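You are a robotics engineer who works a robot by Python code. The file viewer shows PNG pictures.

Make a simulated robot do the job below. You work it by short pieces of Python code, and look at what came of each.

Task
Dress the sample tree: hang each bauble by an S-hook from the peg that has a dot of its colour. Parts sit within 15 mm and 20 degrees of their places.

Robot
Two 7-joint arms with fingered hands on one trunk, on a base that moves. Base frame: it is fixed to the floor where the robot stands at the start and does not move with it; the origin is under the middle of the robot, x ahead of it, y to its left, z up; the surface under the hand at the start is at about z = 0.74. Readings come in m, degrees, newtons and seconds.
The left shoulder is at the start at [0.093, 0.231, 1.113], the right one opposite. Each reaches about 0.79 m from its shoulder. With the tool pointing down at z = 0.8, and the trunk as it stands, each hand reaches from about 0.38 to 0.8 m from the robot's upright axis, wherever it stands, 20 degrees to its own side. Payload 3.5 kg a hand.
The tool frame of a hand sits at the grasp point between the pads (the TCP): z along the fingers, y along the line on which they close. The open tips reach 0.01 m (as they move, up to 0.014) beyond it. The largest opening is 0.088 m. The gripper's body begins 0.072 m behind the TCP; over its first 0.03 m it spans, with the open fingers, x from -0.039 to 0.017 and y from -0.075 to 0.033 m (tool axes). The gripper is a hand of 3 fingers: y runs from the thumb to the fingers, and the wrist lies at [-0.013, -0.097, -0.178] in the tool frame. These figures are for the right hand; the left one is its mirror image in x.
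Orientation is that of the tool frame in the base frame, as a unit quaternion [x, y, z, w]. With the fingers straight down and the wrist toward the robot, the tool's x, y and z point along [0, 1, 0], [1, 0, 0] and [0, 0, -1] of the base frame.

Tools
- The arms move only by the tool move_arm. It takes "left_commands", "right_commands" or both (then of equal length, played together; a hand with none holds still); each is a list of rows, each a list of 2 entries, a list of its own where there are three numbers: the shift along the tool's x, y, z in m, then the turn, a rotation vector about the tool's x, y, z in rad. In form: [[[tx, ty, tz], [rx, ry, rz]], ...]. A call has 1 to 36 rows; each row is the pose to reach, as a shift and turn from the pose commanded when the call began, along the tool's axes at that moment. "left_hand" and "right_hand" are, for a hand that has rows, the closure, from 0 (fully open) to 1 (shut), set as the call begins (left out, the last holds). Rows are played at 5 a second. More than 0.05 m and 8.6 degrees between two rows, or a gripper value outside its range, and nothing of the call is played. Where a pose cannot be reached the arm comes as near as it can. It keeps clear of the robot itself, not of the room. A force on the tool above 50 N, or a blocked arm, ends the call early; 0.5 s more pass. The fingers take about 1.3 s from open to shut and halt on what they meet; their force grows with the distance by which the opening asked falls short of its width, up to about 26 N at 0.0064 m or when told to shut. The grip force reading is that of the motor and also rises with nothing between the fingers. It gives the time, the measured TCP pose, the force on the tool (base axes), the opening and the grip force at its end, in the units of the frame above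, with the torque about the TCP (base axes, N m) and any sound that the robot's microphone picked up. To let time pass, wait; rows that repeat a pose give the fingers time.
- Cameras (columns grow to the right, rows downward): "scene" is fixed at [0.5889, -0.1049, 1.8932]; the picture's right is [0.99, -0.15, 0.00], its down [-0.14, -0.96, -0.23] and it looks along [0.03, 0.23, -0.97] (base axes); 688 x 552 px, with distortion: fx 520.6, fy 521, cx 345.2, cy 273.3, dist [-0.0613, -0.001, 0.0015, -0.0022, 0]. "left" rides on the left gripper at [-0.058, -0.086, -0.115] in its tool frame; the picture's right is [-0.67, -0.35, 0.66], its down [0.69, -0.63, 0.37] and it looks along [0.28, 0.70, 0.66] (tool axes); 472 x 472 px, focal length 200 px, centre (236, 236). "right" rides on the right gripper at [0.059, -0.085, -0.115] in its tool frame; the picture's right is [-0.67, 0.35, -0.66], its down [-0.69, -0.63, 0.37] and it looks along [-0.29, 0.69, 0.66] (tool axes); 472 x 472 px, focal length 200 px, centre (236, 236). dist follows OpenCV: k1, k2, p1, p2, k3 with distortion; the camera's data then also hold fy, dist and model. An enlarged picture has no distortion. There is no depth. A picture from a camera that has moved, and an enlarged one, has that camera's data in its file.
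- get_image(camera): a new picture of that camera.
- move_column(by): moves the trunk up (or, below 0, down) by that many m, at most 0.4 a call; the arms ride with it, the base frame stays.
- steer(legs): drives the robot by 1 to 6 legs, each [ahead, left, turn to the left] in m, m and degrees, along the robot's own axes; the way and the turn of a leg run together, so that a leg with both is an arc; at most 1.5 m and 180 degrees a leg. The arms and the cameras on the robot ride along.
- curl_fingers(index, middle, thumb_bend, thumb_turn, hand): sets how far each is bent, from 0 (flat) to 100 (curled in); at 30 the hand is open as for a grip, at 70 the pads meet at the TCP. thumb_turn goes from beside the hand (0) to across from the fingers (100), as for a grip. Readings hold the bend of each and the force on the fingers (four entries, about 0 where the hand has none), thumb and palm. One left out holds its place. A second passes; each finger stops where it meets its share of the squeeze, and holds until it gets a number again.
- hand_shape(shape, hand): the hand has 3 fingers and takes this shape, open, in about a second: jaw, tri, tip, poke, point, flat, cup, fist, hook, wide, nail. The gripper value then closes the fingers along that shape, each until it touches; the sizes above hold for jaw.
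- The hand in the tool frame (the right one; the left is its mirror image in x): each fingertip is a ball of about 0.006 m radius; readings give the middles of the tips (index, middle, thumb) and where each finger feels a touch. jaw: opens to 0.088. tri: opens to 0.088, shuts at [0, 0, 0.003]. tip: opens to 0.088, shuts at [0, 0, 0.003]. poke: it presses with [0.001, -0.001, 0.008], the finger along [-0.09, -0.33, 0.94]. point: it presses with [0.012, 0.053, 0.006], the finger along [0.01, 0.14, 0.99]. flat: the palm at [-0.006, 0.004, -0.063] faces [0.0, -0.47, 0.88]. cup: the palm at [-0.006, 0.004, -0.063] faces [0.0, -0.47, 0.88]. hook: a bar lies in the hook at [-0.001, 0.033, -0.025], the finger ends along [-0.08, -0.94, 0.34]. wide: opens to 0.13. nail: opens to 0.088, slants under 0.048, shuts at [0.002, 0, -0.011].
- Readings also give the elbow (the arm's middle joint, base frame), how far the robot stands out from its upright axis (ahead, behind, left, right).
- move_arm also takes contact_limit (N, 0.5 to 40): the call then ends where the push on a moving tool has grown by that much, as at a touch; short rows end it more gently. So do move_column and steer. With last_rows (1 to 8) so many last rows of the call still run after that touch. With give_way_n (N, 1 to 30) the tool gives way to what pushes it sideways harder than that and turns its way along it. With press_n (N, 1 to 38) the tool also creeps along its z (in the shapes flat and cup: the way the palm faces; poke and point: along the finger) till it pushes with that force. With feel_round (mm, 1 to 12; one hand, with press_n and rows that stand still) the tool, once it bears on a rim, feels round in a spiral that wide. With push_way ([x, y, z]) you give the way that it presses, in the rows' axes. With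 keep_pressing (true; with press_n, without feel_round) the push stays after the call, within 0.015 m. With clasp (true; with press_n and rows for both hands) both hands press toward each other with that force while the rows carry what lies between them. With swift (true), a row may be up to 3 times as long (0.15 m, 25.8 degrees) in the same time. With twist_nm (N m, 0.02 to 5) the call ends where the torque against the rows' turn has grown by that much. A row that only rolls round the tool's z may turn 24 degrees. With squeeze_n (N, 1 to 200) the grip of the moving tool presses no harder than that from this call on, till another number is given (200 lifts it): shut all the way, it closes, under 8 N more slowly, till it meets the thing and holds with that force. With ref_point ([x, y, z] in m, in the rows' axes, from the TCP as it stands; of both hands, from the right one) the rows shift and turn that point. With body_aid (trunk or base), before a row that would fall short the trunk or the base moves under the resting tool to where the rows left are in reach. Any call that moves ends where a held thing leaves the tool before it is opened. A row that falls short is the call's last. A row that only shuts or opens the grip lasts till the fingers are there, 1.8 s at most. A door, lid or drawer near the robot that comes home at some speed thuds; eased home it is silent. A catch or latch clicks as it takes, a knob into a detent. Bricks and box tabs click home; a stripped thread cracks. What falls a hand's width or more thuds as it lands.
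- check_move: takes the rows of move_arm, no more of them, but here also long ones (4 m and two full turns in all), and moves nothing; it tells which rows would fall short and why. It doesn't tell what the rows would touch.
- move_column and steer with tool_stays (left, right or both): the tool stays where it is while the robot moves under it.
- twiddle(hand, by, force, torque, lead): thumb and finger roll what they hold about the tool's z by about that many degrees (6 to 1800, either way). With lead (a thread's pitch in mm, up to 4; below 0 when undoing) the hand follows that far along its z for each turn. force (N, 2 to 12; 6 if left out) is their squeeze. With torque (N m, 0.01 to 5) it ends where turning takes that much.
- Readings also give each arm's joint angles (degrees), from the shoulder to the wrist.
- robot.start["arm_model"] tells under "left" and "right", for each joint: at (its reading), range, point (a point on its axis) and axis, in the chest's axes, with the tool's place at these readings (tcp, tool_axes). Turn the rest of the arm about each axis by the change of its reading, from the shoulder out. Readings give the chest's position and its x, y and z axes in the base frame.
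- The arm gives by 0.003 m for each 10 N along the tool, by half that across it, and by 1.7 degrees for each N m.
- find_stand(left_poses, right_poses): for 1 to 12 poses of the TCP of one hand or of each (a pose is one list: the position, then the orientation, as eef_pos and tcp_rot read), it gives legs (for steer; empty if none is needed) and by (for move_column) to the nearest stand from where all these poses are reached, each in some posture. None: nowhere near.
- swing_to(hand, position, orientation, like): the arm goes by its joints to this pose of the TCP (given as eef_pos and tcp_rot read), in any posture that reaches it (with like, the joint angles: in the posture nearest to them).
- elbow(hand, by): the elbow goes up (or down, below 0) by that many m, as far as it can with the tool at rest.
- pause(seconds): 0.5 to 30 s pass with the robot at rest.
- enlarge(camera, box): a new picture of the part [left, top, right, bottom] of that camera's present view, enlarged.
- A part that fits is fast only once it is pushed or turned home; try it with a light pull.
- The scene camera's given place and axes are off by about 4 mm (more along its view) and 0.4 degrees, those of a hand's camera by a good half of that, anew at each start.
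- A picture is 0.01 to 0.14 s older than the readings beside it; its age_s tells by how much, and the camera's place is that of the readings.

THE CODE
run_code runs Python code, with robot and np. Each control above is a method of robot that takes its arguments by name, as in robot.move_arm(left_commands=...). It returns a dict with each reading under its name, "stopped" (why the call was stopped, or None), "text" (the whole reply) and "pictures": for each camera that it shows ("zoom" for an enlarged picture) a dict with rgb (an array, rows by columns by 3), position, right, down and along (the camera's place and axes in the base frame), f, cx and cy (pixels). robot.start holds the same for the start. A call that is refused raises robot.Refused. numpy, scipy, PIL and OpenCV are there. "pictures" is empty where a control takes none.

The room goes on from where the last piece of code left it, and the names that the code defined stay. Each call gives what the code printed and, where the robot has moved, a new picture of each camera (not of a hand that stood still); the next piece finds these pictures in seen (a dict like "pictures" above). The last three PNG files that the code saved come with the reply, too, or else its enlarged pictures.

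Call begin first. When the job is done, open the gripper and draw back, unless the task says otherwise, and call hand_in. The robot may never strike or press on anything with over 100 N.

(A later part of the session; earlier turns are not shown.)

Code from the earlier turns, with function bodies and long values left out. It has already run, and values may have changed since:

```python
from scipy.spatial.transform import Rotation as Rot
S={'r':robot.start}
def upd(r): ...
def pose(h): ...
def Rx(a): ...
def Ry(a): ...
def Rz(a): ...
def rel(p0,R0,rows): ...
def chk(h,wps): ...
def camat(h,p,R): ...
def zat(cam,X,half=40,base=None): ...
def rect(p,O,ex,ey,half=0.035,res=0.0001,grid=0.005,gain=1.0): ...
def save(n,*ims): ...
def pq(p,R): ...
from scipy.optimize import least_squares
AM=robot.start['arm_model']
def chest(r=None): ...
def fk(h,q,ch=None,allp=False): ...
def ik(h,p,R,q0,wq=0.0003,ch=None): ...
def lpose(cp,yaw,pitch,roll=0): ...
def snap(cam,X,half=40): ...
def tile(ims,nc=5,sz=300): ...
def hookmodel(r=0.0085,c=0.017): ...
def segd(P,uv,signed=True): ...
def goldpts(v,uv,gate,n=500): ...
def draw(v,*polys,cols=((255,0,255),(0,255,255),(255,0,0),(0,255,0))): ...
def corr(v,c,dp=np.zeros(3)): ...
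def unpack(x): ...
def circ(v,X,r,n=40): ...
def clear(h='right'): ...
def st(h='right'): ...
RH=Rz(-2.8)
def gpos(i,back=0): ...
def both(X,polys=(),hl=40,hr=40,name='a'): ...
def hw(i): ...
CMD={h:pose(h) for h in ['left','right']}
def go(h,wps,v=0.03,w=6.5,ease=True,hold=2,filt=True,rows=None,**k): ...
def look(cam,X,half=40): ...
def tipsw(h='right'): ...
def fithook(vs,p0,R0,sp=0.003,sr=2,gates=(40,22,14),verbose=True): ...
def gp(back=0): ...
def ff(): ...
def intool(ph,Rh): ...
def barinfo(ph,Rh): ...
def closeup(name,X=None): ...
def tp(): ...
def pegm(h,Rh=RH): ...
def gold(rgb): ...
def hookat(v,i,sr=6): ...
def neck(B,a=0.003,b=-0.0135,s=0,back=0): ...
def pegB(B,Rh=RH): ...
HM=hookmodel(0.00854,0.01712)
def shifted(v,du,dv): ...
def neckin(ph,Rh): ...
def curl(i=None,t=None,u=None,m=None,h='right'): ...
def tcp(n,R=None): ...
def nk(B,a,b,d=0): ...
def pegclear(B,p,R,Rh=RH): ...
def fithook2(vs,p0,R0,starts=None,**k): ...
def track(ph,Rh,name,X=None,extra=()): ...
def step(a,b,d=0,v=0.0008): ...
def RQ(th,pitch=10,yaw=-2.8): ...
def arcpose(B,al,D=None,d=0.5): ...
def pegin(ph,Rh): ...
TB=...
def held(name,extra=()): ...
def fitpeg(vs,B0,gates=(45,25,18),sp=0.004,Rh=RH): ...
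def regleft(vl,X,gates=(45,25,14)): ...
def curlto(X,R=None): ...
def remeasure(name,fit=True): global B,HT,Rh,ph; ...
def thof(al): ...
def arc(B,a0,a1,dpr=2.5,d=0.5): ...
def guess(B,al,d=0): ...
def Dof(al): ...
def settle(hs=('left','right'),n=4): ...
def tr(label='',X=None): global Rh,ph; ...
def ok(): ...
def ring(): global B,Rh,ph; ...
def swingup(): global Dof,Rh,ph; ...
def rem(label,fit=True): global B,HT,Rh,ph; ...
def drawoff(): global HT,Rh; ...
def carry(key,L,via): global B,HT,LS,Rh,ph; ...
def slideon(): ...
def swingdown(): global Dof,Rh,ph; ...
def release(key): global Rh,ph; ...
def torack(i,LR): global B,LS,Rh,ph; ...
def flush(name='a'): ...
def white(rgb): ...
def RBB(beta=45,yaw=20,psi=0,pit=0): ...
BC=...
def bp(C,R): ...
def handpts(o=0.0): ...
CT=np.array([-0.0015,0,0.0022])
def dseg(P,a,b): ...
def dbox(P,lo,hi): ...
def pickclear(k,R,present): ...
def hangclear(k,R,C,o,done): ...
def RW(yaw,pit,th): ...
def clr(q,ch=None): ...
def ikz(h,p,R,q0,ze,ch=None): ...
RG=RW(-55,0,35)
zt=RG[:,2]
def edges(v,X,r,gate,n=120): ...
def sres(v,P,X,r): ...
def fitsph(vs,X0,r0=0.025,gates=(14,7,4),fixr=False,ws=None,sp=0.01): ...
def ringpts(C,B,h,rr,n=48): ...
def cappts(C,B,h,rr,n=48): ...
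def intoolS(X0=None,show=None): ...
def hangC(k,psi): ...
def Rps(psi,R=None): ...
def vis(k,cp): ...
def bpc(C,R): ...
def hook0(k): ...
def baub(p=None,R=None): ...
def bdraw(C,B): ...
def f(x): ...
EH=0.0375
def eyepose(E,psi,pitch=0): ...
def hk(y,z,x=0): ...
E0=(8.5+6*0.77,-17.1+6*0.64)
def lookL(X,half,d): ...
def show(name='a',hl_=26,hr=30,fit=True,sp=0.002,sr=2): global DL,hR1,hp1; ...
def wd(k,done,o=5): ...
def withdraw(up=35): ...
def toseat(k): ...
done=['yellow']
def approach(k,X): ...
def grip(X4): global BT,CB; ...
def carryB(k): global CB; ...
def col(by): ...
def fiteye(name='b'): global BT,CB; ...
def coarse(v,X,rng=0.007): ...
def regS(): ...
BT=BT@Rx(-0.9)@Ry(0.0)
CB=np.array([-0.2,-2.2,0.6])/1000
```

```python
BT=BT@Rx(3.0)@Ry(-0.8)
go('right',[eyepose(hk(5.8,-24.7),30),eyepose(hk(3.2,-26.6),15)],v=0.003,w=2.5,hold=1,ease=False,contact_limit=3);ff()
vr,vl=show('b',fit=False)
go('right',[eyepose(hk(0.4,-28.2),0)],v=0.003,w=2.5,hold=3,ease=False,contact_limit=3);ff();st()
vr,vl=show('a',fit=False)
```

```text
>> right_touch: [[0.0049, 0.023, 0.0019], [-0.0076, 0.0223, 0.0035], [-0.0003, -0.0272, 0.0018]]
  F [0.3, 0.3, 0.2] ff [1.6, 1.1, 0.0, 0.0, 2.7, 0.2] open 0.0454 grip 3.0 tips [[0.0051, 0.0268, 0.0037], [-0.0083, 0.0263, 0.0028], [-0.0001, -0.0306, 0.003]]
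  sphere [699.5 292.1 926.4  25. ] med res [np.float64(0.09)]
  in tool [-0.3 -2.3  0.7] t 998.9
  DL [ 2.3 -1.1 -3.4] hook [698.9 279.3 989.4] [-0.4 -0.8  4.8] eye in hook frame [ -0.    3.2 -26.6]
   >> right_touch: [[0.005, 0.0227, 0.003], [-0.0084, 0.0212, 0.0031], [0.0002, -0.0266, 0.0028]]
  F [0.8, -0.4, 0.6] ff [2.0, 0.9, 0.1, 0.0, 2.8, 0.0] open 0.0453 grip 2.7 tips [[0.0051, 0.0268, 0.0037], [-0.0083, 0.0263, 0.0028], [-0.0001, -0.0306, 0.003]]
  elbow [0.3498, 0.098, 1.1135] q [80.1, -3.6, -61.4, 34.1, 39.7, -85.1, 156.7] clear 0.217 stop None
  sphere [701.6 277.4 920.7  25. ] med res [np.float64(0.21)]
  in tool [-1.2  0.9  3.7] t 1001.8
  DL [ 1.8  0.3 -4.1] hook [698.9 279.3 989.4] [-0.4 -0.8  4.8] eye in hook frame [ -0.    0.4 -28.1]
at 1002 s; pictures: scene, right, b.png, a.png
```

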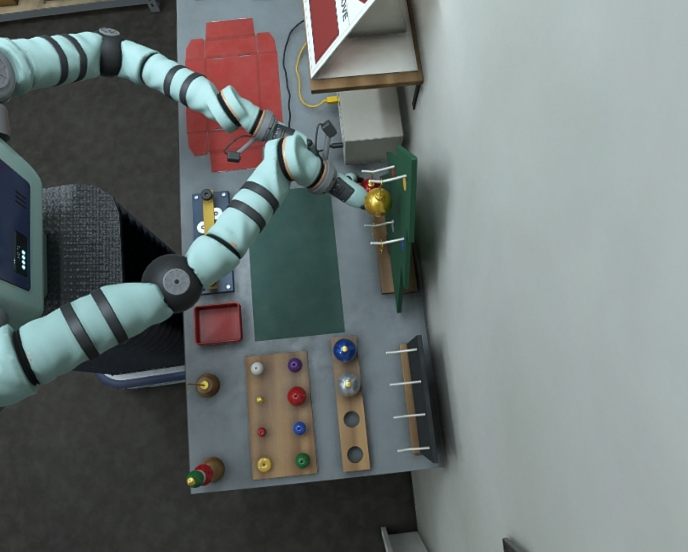

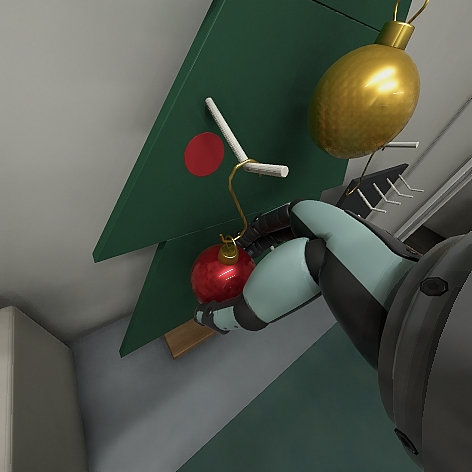

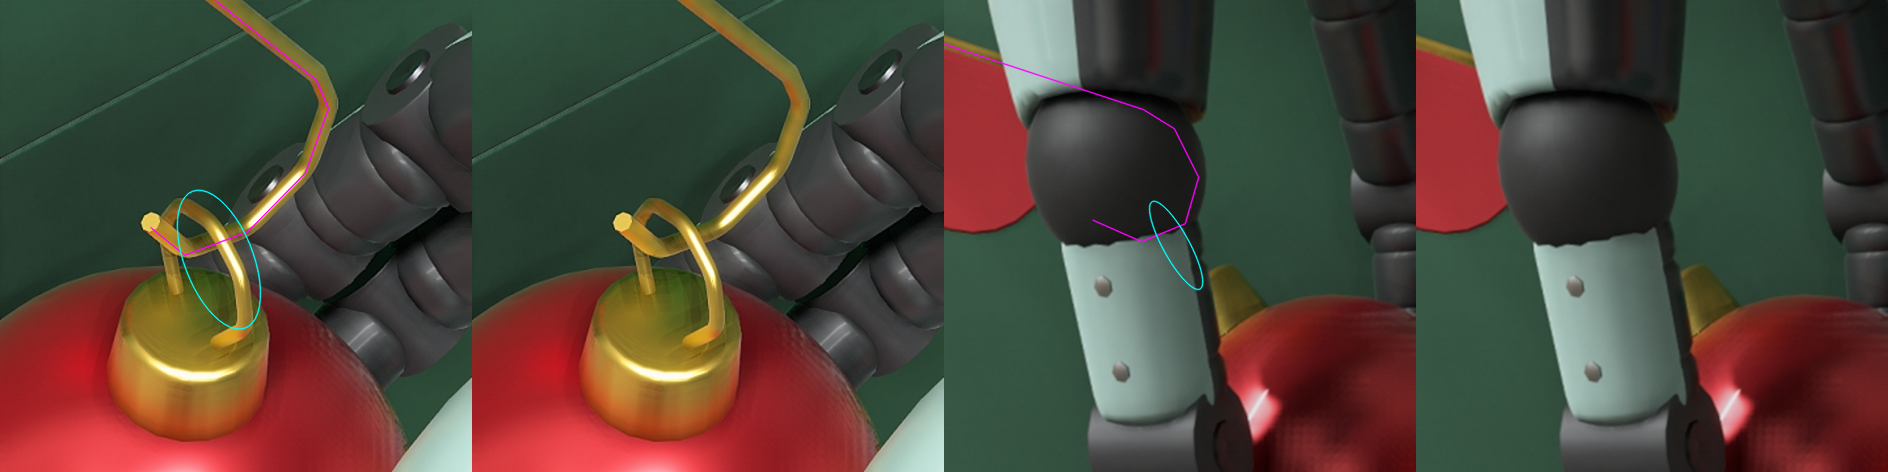

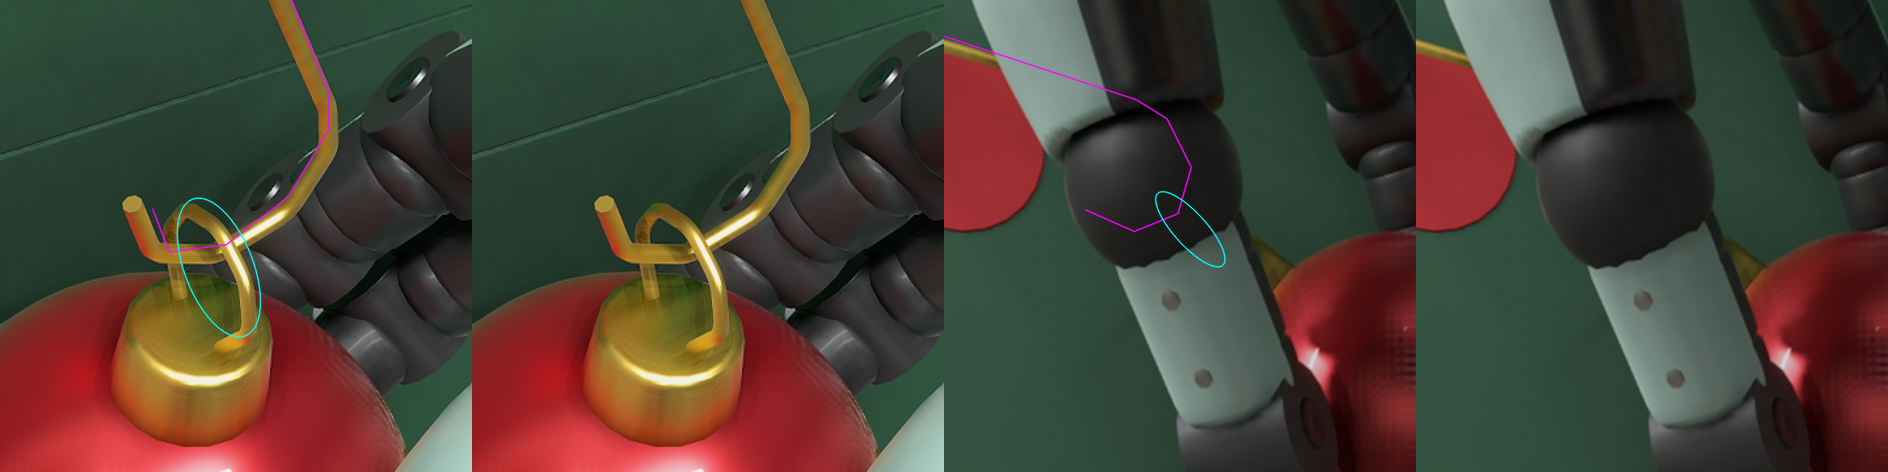

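```python
def letgo():
    go('right',None,rows=[CMD['right']]*7,filt=False,right_hand=0.34);ff()
    C,B=baub();va=look('right',C+[0,0,0.03],75)
    go('right',None,rows=[CMD['right']]*3,filt=False);ff()
    vb=look('right',C+[0,0,0.03],75);vl=look('left',C+[0,0,0.03],60)
    save('a',va['rgb'],vb['rgb'],vl['rgb'])
go('right',[eyepose(hk(0.2,-28.7),0)],v=0.001,hold=2)
letgo()
def wd2(k,done,o=5):
    C,B=baub();p,R=CMD['right'];P,r=handpts(o)
    for az in (0,-15):
      for up in (-15,0,15,30):
        h=Rz(az)@(-R[:,2]*[1,1,0]);h/=np.linalg.norm(h);d=h*np.cos(np.radians(up))+np.array([0,0,1])*np.sin(np.radians(up))
        m={}
        for s in np.linspace(0,0.07,15):
            c=hangclear(k,R,p+R@CT+d*s,o,done);W=p+d*s+P@R.T
            c['own']=min((np.linalg.norm(W-C,axis=1)-r-0.025).min(),(dseg(W,C,C+[0,0,0.044])-r-0.007).min())
            for a in c: m[a]=min(m.get(a,9),c[a])
        print(az,up,{a:round(b*1000) for a,b in m.items()})
wd2('red',done)
```

```text
>> right_touch: [[0.005, 0.0223, 0.0033], [-0.0081, 0.0223, 0.0034], [0.0003, -0.0267, 0.0029]]
  F [-0.9, -0.2, 0.1] ff [0.0, 0.0, 0.0, 0.1, 0.0, 0.0] open 0.0608 grip 0.1 tips [[0.0049, 0.0339, 0.0042], [-0.0094, 0.0346, 0.0039], [-0.0007, -0.0366, 0.0033]]
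  F [-0.3, 0.4, -0.1] ff [0.0, 0.0, 0.0, 0.0, 0.1, 0.0] open 0.0608 grip 0.1 tips [[0.0049, 0.0339, 0.0042], [-0.0094, 0.0346, 0.0039], [-0.0007, -0.0366, 0.0033]]
0 -15 {'board': 5, 'table': 153, 'peg': -9, 'bb': 20, 'own': 2}
0 0 {'board': 5, 'table': 171, 'peg': -3, 'bb': 20, 'own': 2}
0 15 {'board': 5, 'table': 171, 'peg': 7, 'bb': 20, 'own': 2}
0 30 {'board': 5, 'table': 171, 'peg': 16, 'bb': 15, 'own': 2}
-15 -15 {'board': 5, 'table': 153, 'peg': 2, 'bb': 20, 'own': 2}
-15 0 {'board': 5, 'table': 171, 'peg': 7, 'bb': 20, 'own': 2}
-15 15 {'board': 5, 'table': 171, 'peg': 15, 'bb': 20, 'own': 2}
-15 30 {'board': 5, 'table': 171, 'peg': 16, 'bb': 19, 'own': 2}
at 1006 s; pictures: scene, right, a.png
```

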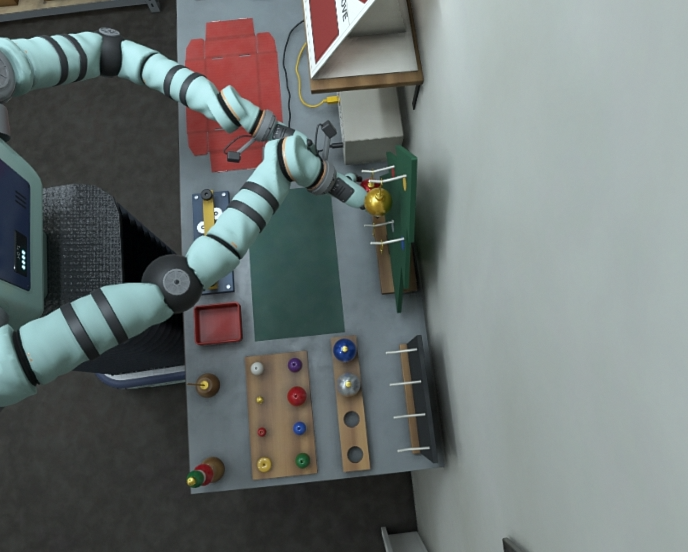

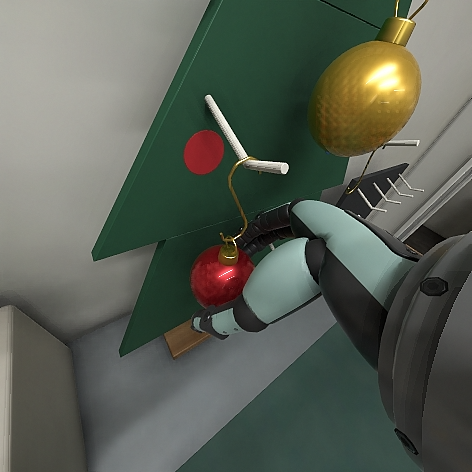

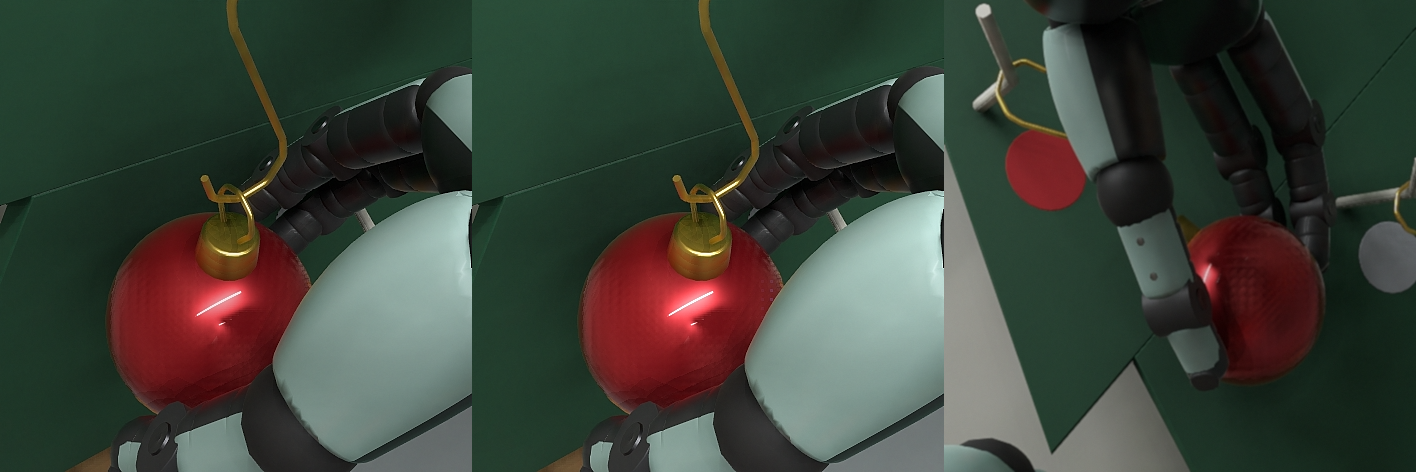

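```python
def withdraw(up=28,az=-8):
    p,R=CMD['right'];h=Rz(az)@(-R[:,2]*[1,1,0]);h/=np.linalg.norm(h);d=h*np.cos(np.radians(up))+np.array([0,0,1])*np.sin(np.radians(up))
    go('right',[(p+d*0.05,R)],v=0.006,hold=0)
    go('right',[(p+d*0.06+[-0.06,-0.02,0],R)],v=0.015);st()
withdraw()
done=['yellow','red']
vy=look('left',TB['red']-[0,0,0.055],55);vy2=look('right',TB['red']-[0,0,0.055],70)
col(0.09)
k='silver'
toseat(k)
if S['r']['right_joint angles'][6]<142: upd(robot.elbow(hand='right',by=0.035));st()
v2=look('right',BC[k]+[0,0,0.008],60)
X,_=fitsph([v2],BC[k],fixr=True)
save('a',vy['rgb'],vy2['rgb'],draw(v2,circ(v2,X,0.025),*bdraw(X,RH)))
```

```text
elbow [0.3347, 0.0037, 1.0305] q [59.2, 9.4, -51.1, 86.9, 45.0, -128.9, 173.5] clear 0.099 stop None
None [0.0108, 0.2202, 1.2856] [-0.362, 0.093]
left [0.5961 0.3817 0.9519]
right [0.5919 0.2367 1.0396]
  elbow [0.3201, 0.0057, 1.1349] q [58.4, 8.8, -52.9, 81.4, 43.9, -122.6, 170.9] clear 0.2 stop None
  elbow [0.2238, -0.1477, 1.0689] q [30.7, 31.3, -33.7, 106.5, 33.1, -105.6, 145.6] clear 0.144 stop None
  elbow [0.1745, -0.1972, 1.0778] q [21.8, 42.6, -42.2, 82.3, 13.0, -58.5, 141.2] clear 0.095 stop None
  elbow [0.1964, -0.2161, 1.1055] q [29.0, 48.6, -56.4, 82.9, 15.2, -59.0, 153.8] clear 0.1 stop None
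  sphere [597.5 -82.1 774.   25. ] med res [np.float64(0.05)]
at 1022 s; pictures: scene, right, left, a.png
```

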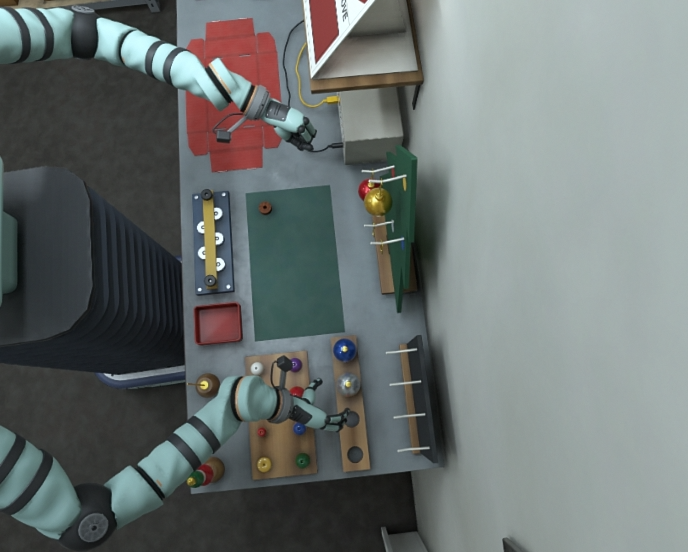

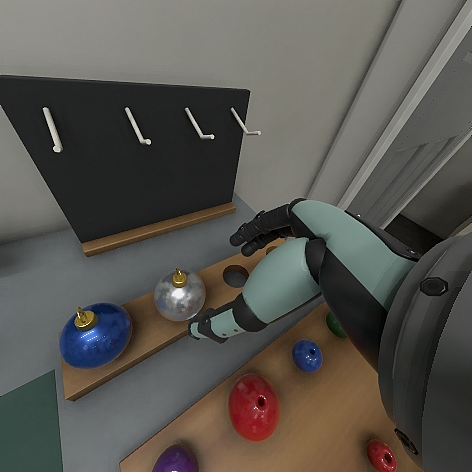

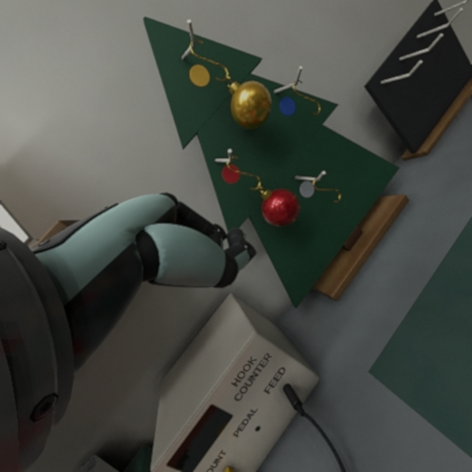

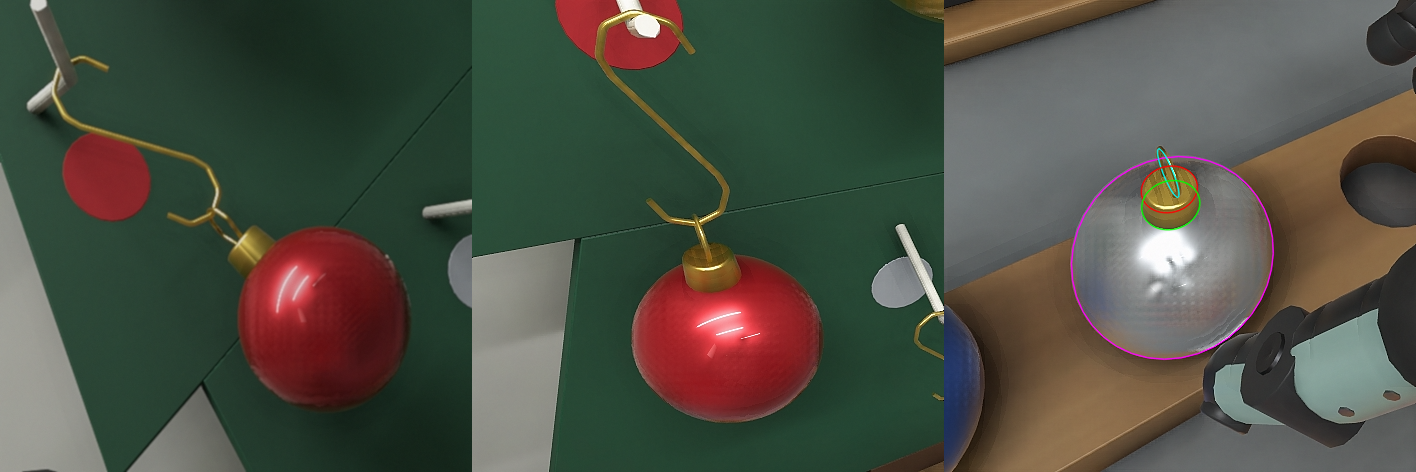

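```python
X4=approach('silver',X)
```

```text
elbow [0.2178, -0.1794, 1.0834] q [30.7, 39.7, -55.8, 69.0, 9.4, -52.3, 151.5] clear 0.082 stop None
  sphere [598.4 -82.9 773.1  25. ] med res [np.float64(0.12)]
  elbow [0.2249, -0.1451, 1.0711] q [32.1, 32.8, -54.0, 57.3, 4.2, -45.9, 149.4] clear 0.07 stop None
  F [0.6, 0.5, 0.0] ff [0.1, 0.0, 0.0, 0.0, 0.0, 0.0] open 0.0682 grip 0.1 tips [[0.0045, 0.038, 0.0043], [-0.0087, 0.0388, 0.0047], [0.0001, -0.0391, 0.0033]]
  sphere [598.5 -83.4 773.6  25. ] med res [np.float64(0.13)]
  in tool [-1.6  0.5  1.6]
at 1028 s; pictures: scene, right, a.png
```

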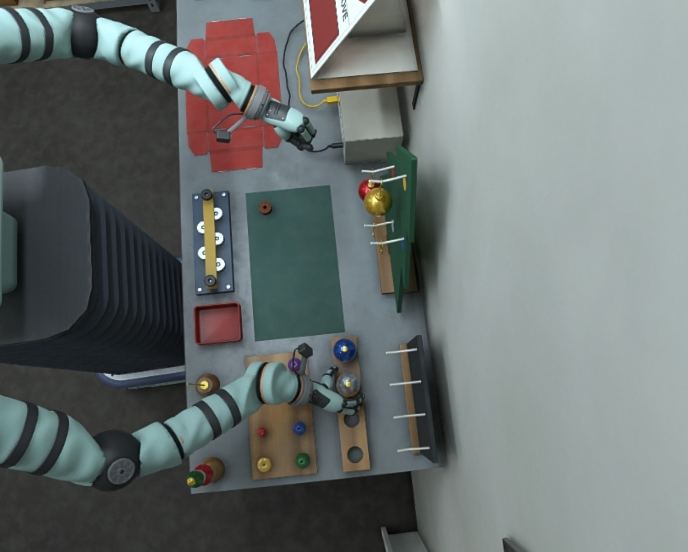

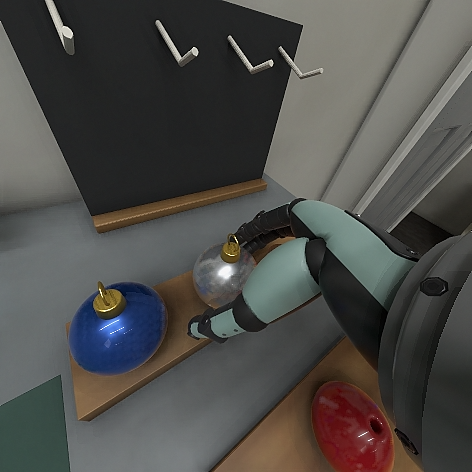

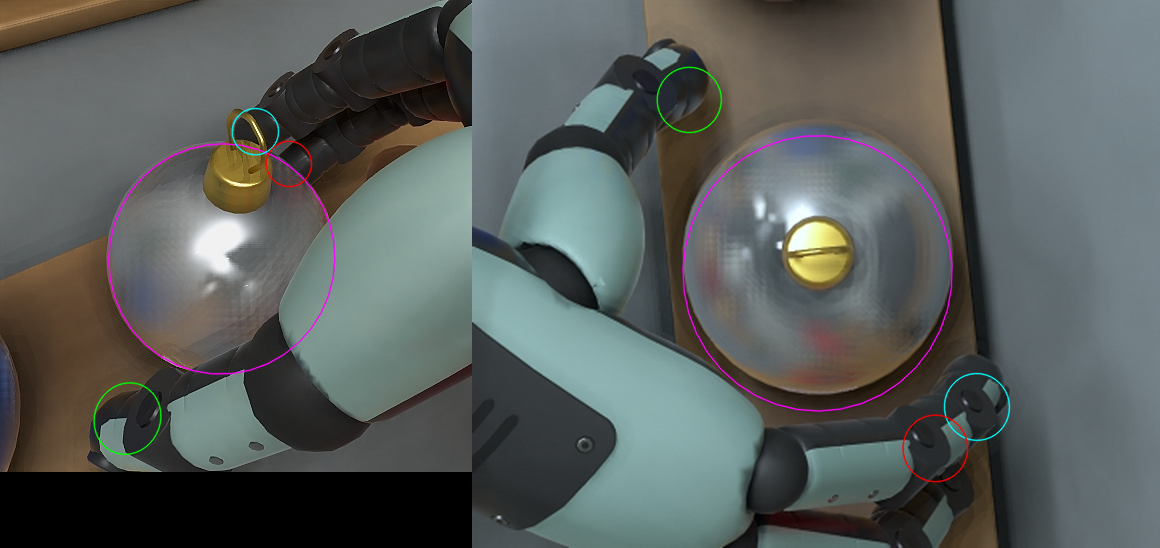

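```python
grip(X4-0.0009*zt)
```

```text
>> right_touch: [[0.0047, 0.0249, 0.0024], [-0.0076, 0.0239, 0.0038], [-0.0005, -0.0255, 0.0026]]
  F [0.1, -0.1, 1.6] ff [1.8, 1.1, 0.0, 0.1, 2.5, 0.1] open 0.046 grip 3.0 tips [[0.0051, 0.0286, 0.0031], [-0.0094, 0.0286, 0.005], [0.0008, -0.0296, 0.0031]]
  sphere [598.2 -82.4 773.6  25. ] med res [np.float64(0.12)]
  in tool [-1.5 -1.   2.8] t 1031.0
   >> right_touch: [[0.0049, 0.0247, 0.0029], [-0.0084, 0.0241, 0.0041], [0.0004, -0.0251, 0.0024]]
  F [0.5, 0.0, -0.9] ff [1.8, 1.0, 0.0, 0.0, 2.7, 0.1] open 0.0455 grip 3.2 tips [[0.0051, 0.0286, 0.0031], [-0.0094, 0.0286, 0.005], [0.0008, -0.0296, 0.0031]]
  sphere [598.1 -82.1 777.5  25. ] med res [np.float64(0.13)]
  in tool [-1.6 -1.3  3. ] t 1035.3
at 1035 s; pictures: scene, right, a.png
```

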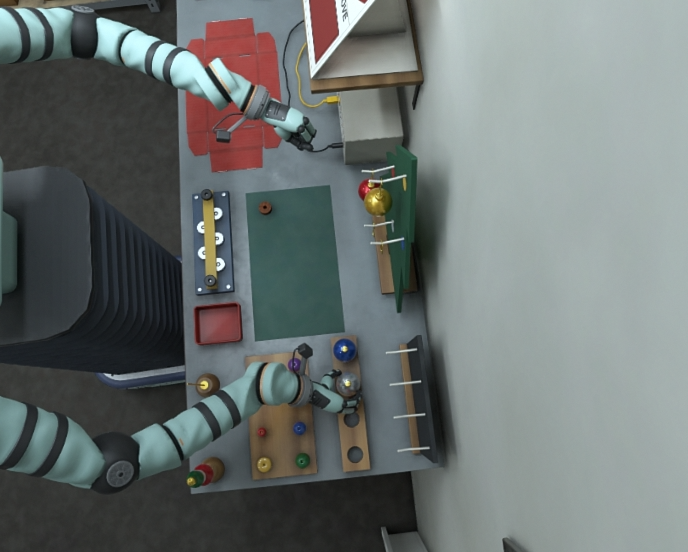

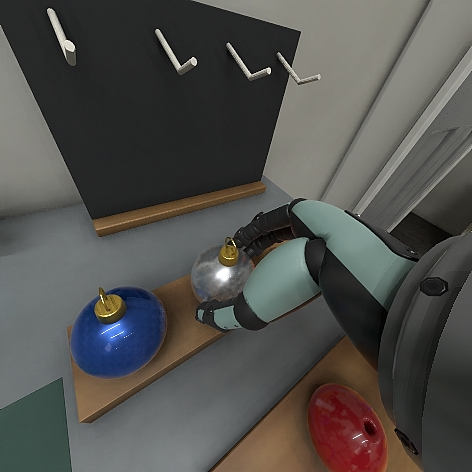

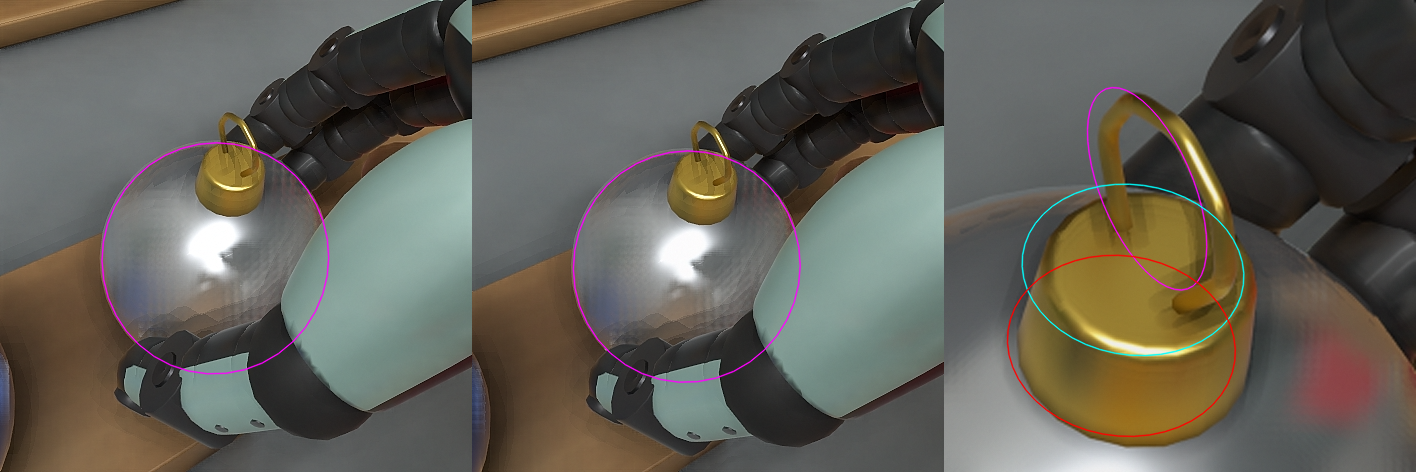

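```python
c_old=CB.copy()
upd(robot.pause(seconds=5));ff()
X6,c6,v6=intoolS()
if np.linalg.norm(c6-c_old)<0.0009:
    CB=c6.copy();carryB('silver')
def vis(k,cp,psis=(32,36,40)):
    out=[]
    for psi in psis:
        C=hangC(k,psi);R=Rps(psi);P,r=handpts(0);W=C+(P-CT)@R.T;E=C+RH@Rx(psi)@[0,0,EH]
        out.append(min((dseg(W,E,np.array(cp))-r).min(),(dseg(C[None],E,np.array(cp))-0.025).min()))
    return (np.array(out)*1000).round()
print('ref',vis('yellow',(0.45,0.32,1.04)))
for cp in [(0.42,0.30,0.85),(0.42,0.27,0.85),(0.42,0.24,0.85),(0.42,0.27,0.87),(0.42,0.24,0.87),(0.42,0.21,0.87),(0.42,0.24,0.89)]: print(cp,vis('silver',cp))
print(chk('left',[lpose([0.42,0.27,0.94],-8,42)]))
```

```text
F [0.2, -0.2, -0.6] ff [1.8, 1.0, 0.0, 0.0, 2.8, 0.0] open 0.0455 grip 3.0 tips [[0.0051, 0.0286, 0.0031], [-0.0094, 0.0286, 0.005], [0.0008, -0.0296, 0.0031]]
  sphere [598.  -82.1 777.5  25. ] med res [np.float64(0.14)]
  in tool [-1.6 -1.3  2.9] t 1040.3
   >> right_touch: [[0.0047, 0.0245, 0.0029], [-0.0078, 0.0236, 0.0037], [-0.0005, -0.0249, 0.0029]]
   >> right_touch: [[0.005, 0.0254, 0.0032], [-0.0083, 0.0241, 0.0044], [0.0001, -0.0246, 0.0031]]
  elbow [0.2001, -0.1922, 1.0853] q [26.9, 41.7, -44.4, 93.1, 21.6, -76.5, 146.6] clear 0.123 stop None
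   >> right_touch: [[0.005, 0.0255, 0.0026], [-0.0077, 0.0246, 0.0034], [0.0002, -0.0253, 0.0029]]
  elbow [0.234, -0.1382, 1.0759] q [33.8, 30.5, -41.0, 99.8, 29.5, -100.9, 149.9] clear 0.149 stop None
  sphere [580.6  49.8 969.5  25. ] med res [np.float64(0.09)]
  in tool [-1.6 -0.8  3.6] t 1046.1
ref [2. 3. 5.]
(0.42, 0.3, 0.85) [-1.  0.  1.]
(0.42, 0.27, 0.85) [1. 2. 3.]
(0.42, 0.24, 0.85) [2. 3. 3.]
(0.42, 0.27, 0.87) [-2. -1. -0.]
(0.42, 0.24, 0.87) [-1. -1. -0.]
(0.42, 0.21, 0.87) [-0. -0. -0.]
(0.42, 0.24, 0.89) [-5. -4. -4.]
every row is in reach
left fingertips at the last pose, as now bent (base frame): [[0.53, 0.309, 0.945], [0.532, 0.322, 0.944], [0.565, 0.293, 0.934]]
at 1046 s; pictures: scene, right, 1002_zoom.png, 1006_zoom.png
```

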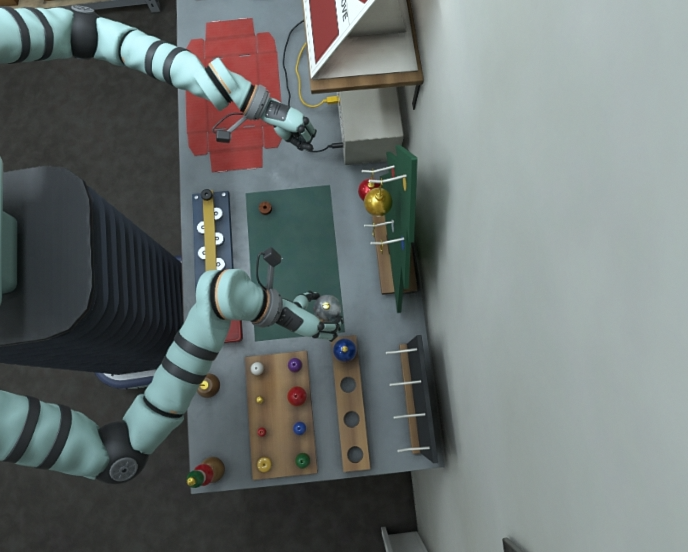

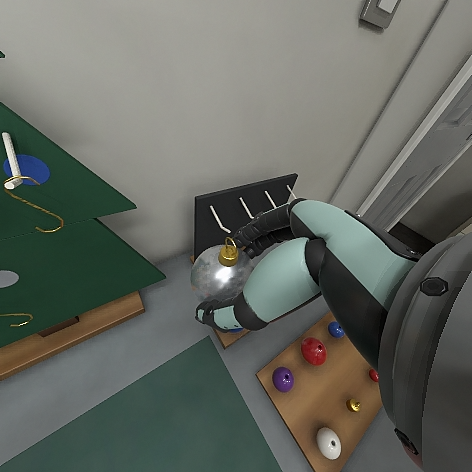

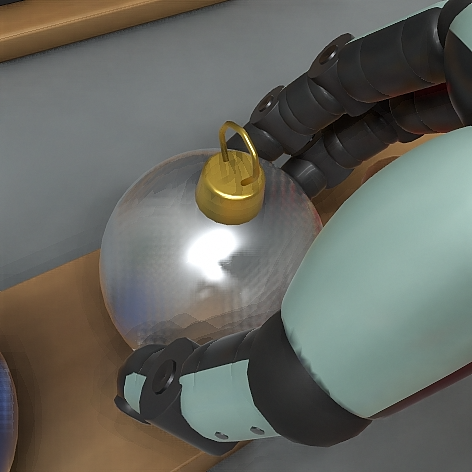

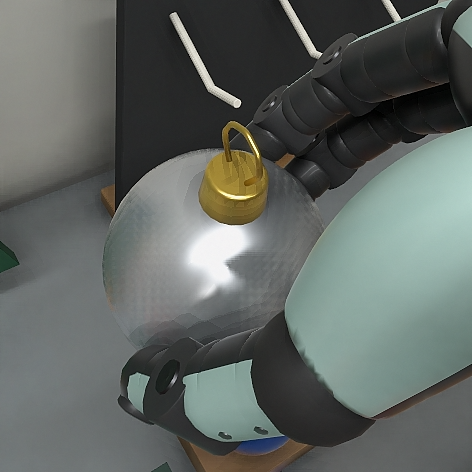

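```python
q=np.array(S['r']['right_joint angles'],float);cp,cR=chest();cp0=np.array([0.031,0.2199,1.1952])
def ikq7(p,R,q0,q7,ch):
    rg=np.array(AM['right']['range'])
    def f(q):
        P,RR=fk('right',q,ch);return np.r_[(P-p)*10,Rot.from_matrix(R.T@RR).as_rotvec(),(q[6]-q7)*0.001]
    s=least_squares(f,q0,bounds=(rg[:,0]+2,rg[:,1]-2));return s.x,np.linalg.norm(s.fun[:3])*100
for s,dy in ((0.9,0),(0.7,0),(0.6,0.08),(0.7,0.1),(0.5,0.12)):
    ch=(cp+(cp0-cp)*s+[0,dy,0],cR@Ry(3.7*s));print(s,dy)
    for nm,(p,R) in dict(pre0=bp(TB['silver']+[-0.094,-0.01,-0.06],RG),pre40=bp(TB['silver']+[-0.064,0.025,-0.069],Rps(35)),h40=bp(hangC('silver',35),Rps(35)),h0=bp(hangC('silver',0),RG)).items():
        q2,e=ikq7(p,R,q,155,ch);print('   ',nm,q2.round(0),round(e,1),clr(q2,ch))
```

```text
0.9 0
    pre0 [  43.    6.  -45.   77.   15. -101.  155.] 0.0 (np.float64(0.045), array([ 0.275, -0.001,  0.976]))
    pre40 [ 40.   7. -38.  73.  15. -64. 155.] 0.0 (np.float64(0.034), array([ 0.264, -0.015,  0.967]))
    h40 [ 56.   6. -45.  48.  22. -50. 155.] 0.0 (np.float64(0.096), array([0.32 , 0.011, 1.025]))
    h0 [ 68.  -2. -63.  27.  25. -67. 155.] 0.0 (np.float64(0.163), array([0.333, 0.076, 1.067]))
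0.7 0
    pre0 [ 42.   5. -46.  72.  13. -96. 155.] 0.0 (np.float64(0.065), array([0.27 , 0.003, 0.995]))
    pre40 [ 40.   6. -39.  68.  13. -59. 155.] 0.0 (np.float64(0.055), array([ 0.262, -0.011,  0.988]))
    h40 [ 57.   4. -48.  40.  20. -43. 155.] 0.0 (np.float64(0.124), array([0.319, 0.025, 1.05 ]))
    h0 [ 72.  -8. -89.  11.  45. -52. 155.] 2.8 (np.float64(0.199), array([0.318, 0.108, 1.093]))
0.6 0.08
    pre0 [ 39.  19. -49.  82.  19. -93. 155.] 0.0 (np.float64(0.078), array([0.264, 0.008, 1.007]))
    pre40 [ 37.  20. -43.  74.  21. -55. 155.] 0.0 (np.float64(0.072), array([ 0.257, -0.003,  1.004]))
    h40 [ 53.  18. -55.  51.  28. -41. 155.] 0.0 (np.float64(0.132), array([0.316, 0.032, 1.057]))
    h0 [ 61.  10. -67.  38.  26. -63. 155.] 0.0 (np.float64(0.176), array([0.331, 0.085, 1.076]))
0.7 0.1
    pre0 [ 39.  23. -49.  86.  22. -94. 155.] 0.0 (np.float64(0.073), array([0.265, 0.008, 1.001]))
    pre40 [ 37.  24. -44.  78.  24. -56. 155.] 0.0 (np.float64(0.068), array([ 0.257, -0.003,  0.999]))
    h40 [ 53.  22. -56.  56.  31. -42. 155.] 0.0 (np.float64(0.124), array([0.316, 0.029, 1.049]))
    h0 [ 59.  15. -66.  47.  27. -67. 155.] 0.0 (np.float64(0.161), array([0.333, 0.075, 1.065]))
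0.5 0.12
    pre0 [ 38.  25. -51.  84.  21. -89. 155.] 0.0 (np.float64(0.097), array([0.259, 0.015, 1.024]))
    pre40 [ 37.  26. -47.  75.  24. -50. 155.] 0.0 (np.float64(0.092), array([0.254, 0.007, 1.023]))
    h40 [ 53.  23. -61.  51.  32. -35. 155.] 0.0 (np.float64(0.152), array([0.315, 0.046, 1.074]))
    h0 [ 59.  15. -70.  41.  27. -60. 155.] 0.0 (np.float64(0.187), array([0.329, 0.096, 1.085]))
at 1046 s; pictures: none, as the robot has not moved
```

```python
k='silver'
go('right',[bpc((0.605,0.195,0.96),RG)],v=0.02,hold=1);st()
col(-0.075)
go('right',[bpc(TB[k]+[-0.080,-0.005,-0.045],RG)],v=0.012,hold=2);st()
hp=TB[k]+[0.002,-0.002,-0.002]+Rx(-11)@[0,0,-0.0227];hR=RH@Rx(-11)
h1=look('right',hp,42)
PS=33
go('right',[bpc(TB[k]+[-0.055,0.022,-0.066],Rps(PS))],v=0.012,w=4);st()
h2=look('right',hp,50)
hp1,hR1,sc=fithook2([h1,h2],hp,hR);print(hp1*1000,np.degrees(Rot.from_matrix(RH.T@hR1).as_rotvec()),sc)
W=HM@hR1.T+hp1
save('a',*[draw(v,W) for v in (h1,h2)])
print(CMD['left'][0],chk('left',[lpose([0.43,0.35,0.90],-10,45),lpose([0.425,0.285,0.848],-10,45)]))
ql=np.array(S['r']['left_joint angles'],float);q2,e1,e2=ik('left',*lpose([0.425,0.285,0.848],-10,45),ql,wq=0.003);print(ql,q2.round(0),e1,e2,np.round(fk('left',q2,allp=True)[2],3))
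```

```text
>> right_touch: [[0.005, 0.0256, 0.0028], [-0.008, 0.0239, 0.004], [0.0006, -0.0249, 0.0035]]
  elbow [0.2746, -0.0082, 1.0766] q [44.2, 7.2, -44.8, 77.2, 20.1, -102.7, 154.3] clear 0.142 stop None
None [0.0258, 0.2205, 1.2113] [-0.287, 0.168]
left [0.5955 0.3811 0.8803]
right [0.6036 0.1937 0.89  ]
  elbow [0.2819, -0.0118, 0.99] q [44.5, 7.7, -43.5, 82.3, 20.4, -107.3, 155.4] clear 0.055 stop None
   >> right_touch: [[0.0055, 0.0251, 0.0024], [-0.0084, 0.0242, 0.004], [0.0004, -0.0253, 0.0031]]
  elbow [0.2882, -0.0014, 0.9959] q [46.4, 6.2, -45.9, 74.6, 18.0, -100.6, 155.9] clear 0.063 stop None
   >> right_touch: [[0.0055, 0.0252, 0.0028], [-0.0079, 0.0242, 0.0046], [-0.0001, -0.0248, 0.0032]]
  elbow [0.2825, -0.0261, 0.9882] q [43.6, 10.5, -43.3, 70.2, 18.9, -64.2, 158.8] clear 0.051 stop None
[696.6359 211.5054 883.9263] [-11.3721   0.265    4.8256] 5.637297539949517
[0.5955 0.3811 0.8803] every row is in reach
left fingertips at the last pose, as now bent (base frame): [[0.537, 0.319, 0.858], [0.54, 0.331, 0.857], [0.572, 0.301, 0.849]]
[ 25.1  36.3 -29.2  97.   34.9 -37.3  27.2] [  7.  -7.  -8.  87.  -6. -10.   5.] 0.021702127414070852 0.06529150585429441 [[0.062 0.393 1.209]
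 [0.064 0.461 1.209]
 [0.068 0.45  1.119]
 [0.105 0.419 0.912]
 [0.195 0.399 0.884]
 [0.386 0.364 0.885]
 [0.44  0.354 0.877]]
at 1055 s; pictures: scene, right, left, a.png
```

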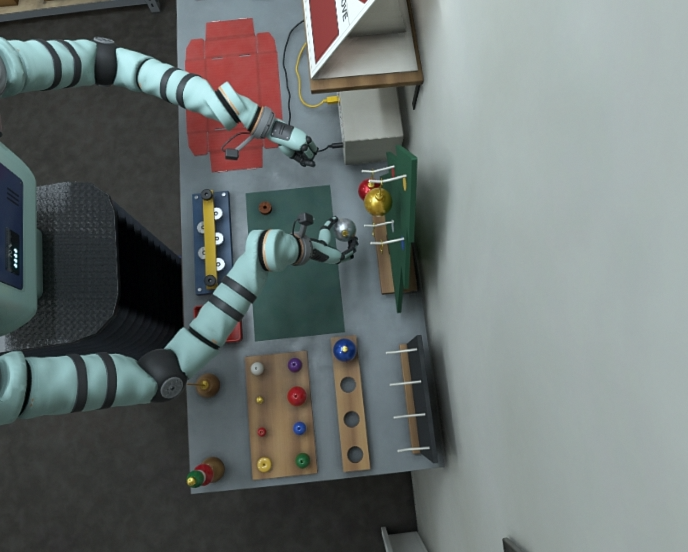

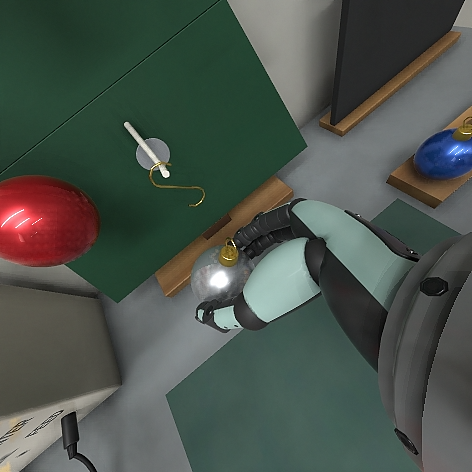

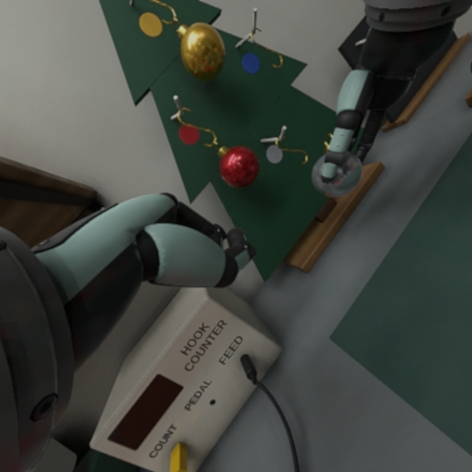

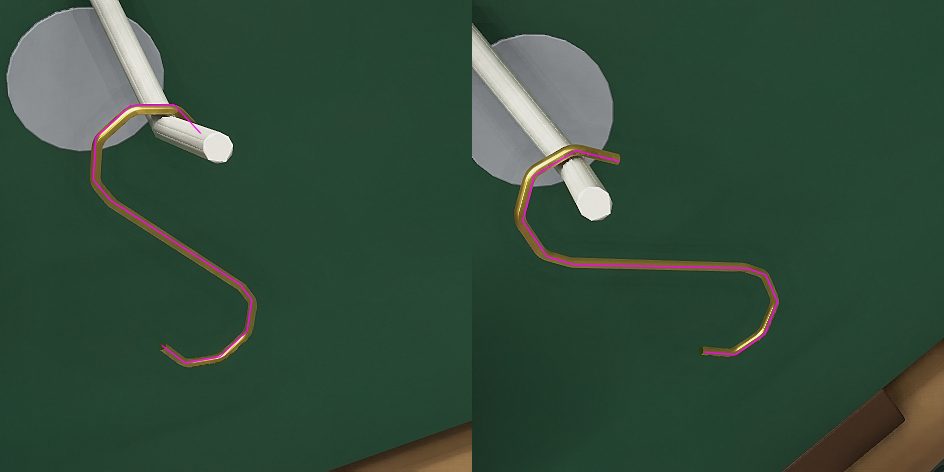

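```python
BT=BT@Rx(1.7)@Ry(-1.2)
go('right',[eyepose(hk(*E0,-25),PS)],v=0.008,w=3,hold=3);st()
go('left',[lpose([0.43,0.34,0.89],-26,38)],v=0.015,w=4);print(S['r']['left_elbow'],S['r']['left_joint angles'])
go('left',[lpose([0.42,0.295,0.85],-26,42)],v=0.012,w=4,contact_limit=4);print(S['r']['left_elbow'],S['r']['left_joint angles'],CMD['left'][0])
er,el=fiteye('a')
vr,vl=show('b')
```

```text
>> right_touch: [[0.0052, 0.0253, 0.0028], [-0.0083, 0.0241, 0.004], [-0.0002, -0.0249, 0.0029]]
  elbow [0.3062, 0.0021, 1.0132] q [50.8, 7.1, -44.2, 56.3, 19.3, -56.8, 156.6] clear 0.081 stop None
   >> right_touch: [[0.0051, 0.0254, 0.004], [-0.0083, 0.0234, 0.0045], [-0.0003, -0.0251, 0.0036]]
[0.1603, 0.5628, 0.939] [17.3, 23.5, -26.9, 93.6, 16.4, -22.3, 22.1]
   >> right_touch: [[0.0052, 0.0245, 0.0026], [-0.0078, 0.0236, 0.0034], [0.0004, -0.0251, 0.0022]]
[0.1511, 0.5091, 0.9206] [15.0, 13.2, -26.0, 86.1, 6.0, -12.3, 16.7] [0.5717 0.2856 0.8223]
  sphere [671.7 243.7 837.2  25. ] med res [np.float64(0.06)]
  in tool [-1.6 -1.   3.4] t 1062.3
  sphere [671.7 243.7 837.3  25. ] med res [np.float64(0.06)]
  in tool [-1.6 -1.   3.3] t 1062.3
  fit d [-2.1  0.4  1. ] rot [ 0.  -1.4 -1.7] n [400, 400, 400] rms 3.8
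  DL [-5.   0.7 -0.8] hook [694.5 211.9 884.9] [-11.3  -0.9   3. ] eye in hook frame [-23.9  14.4 -13.4]
at 1062 s; pictures: scene, right, left, a.png, b.png
```

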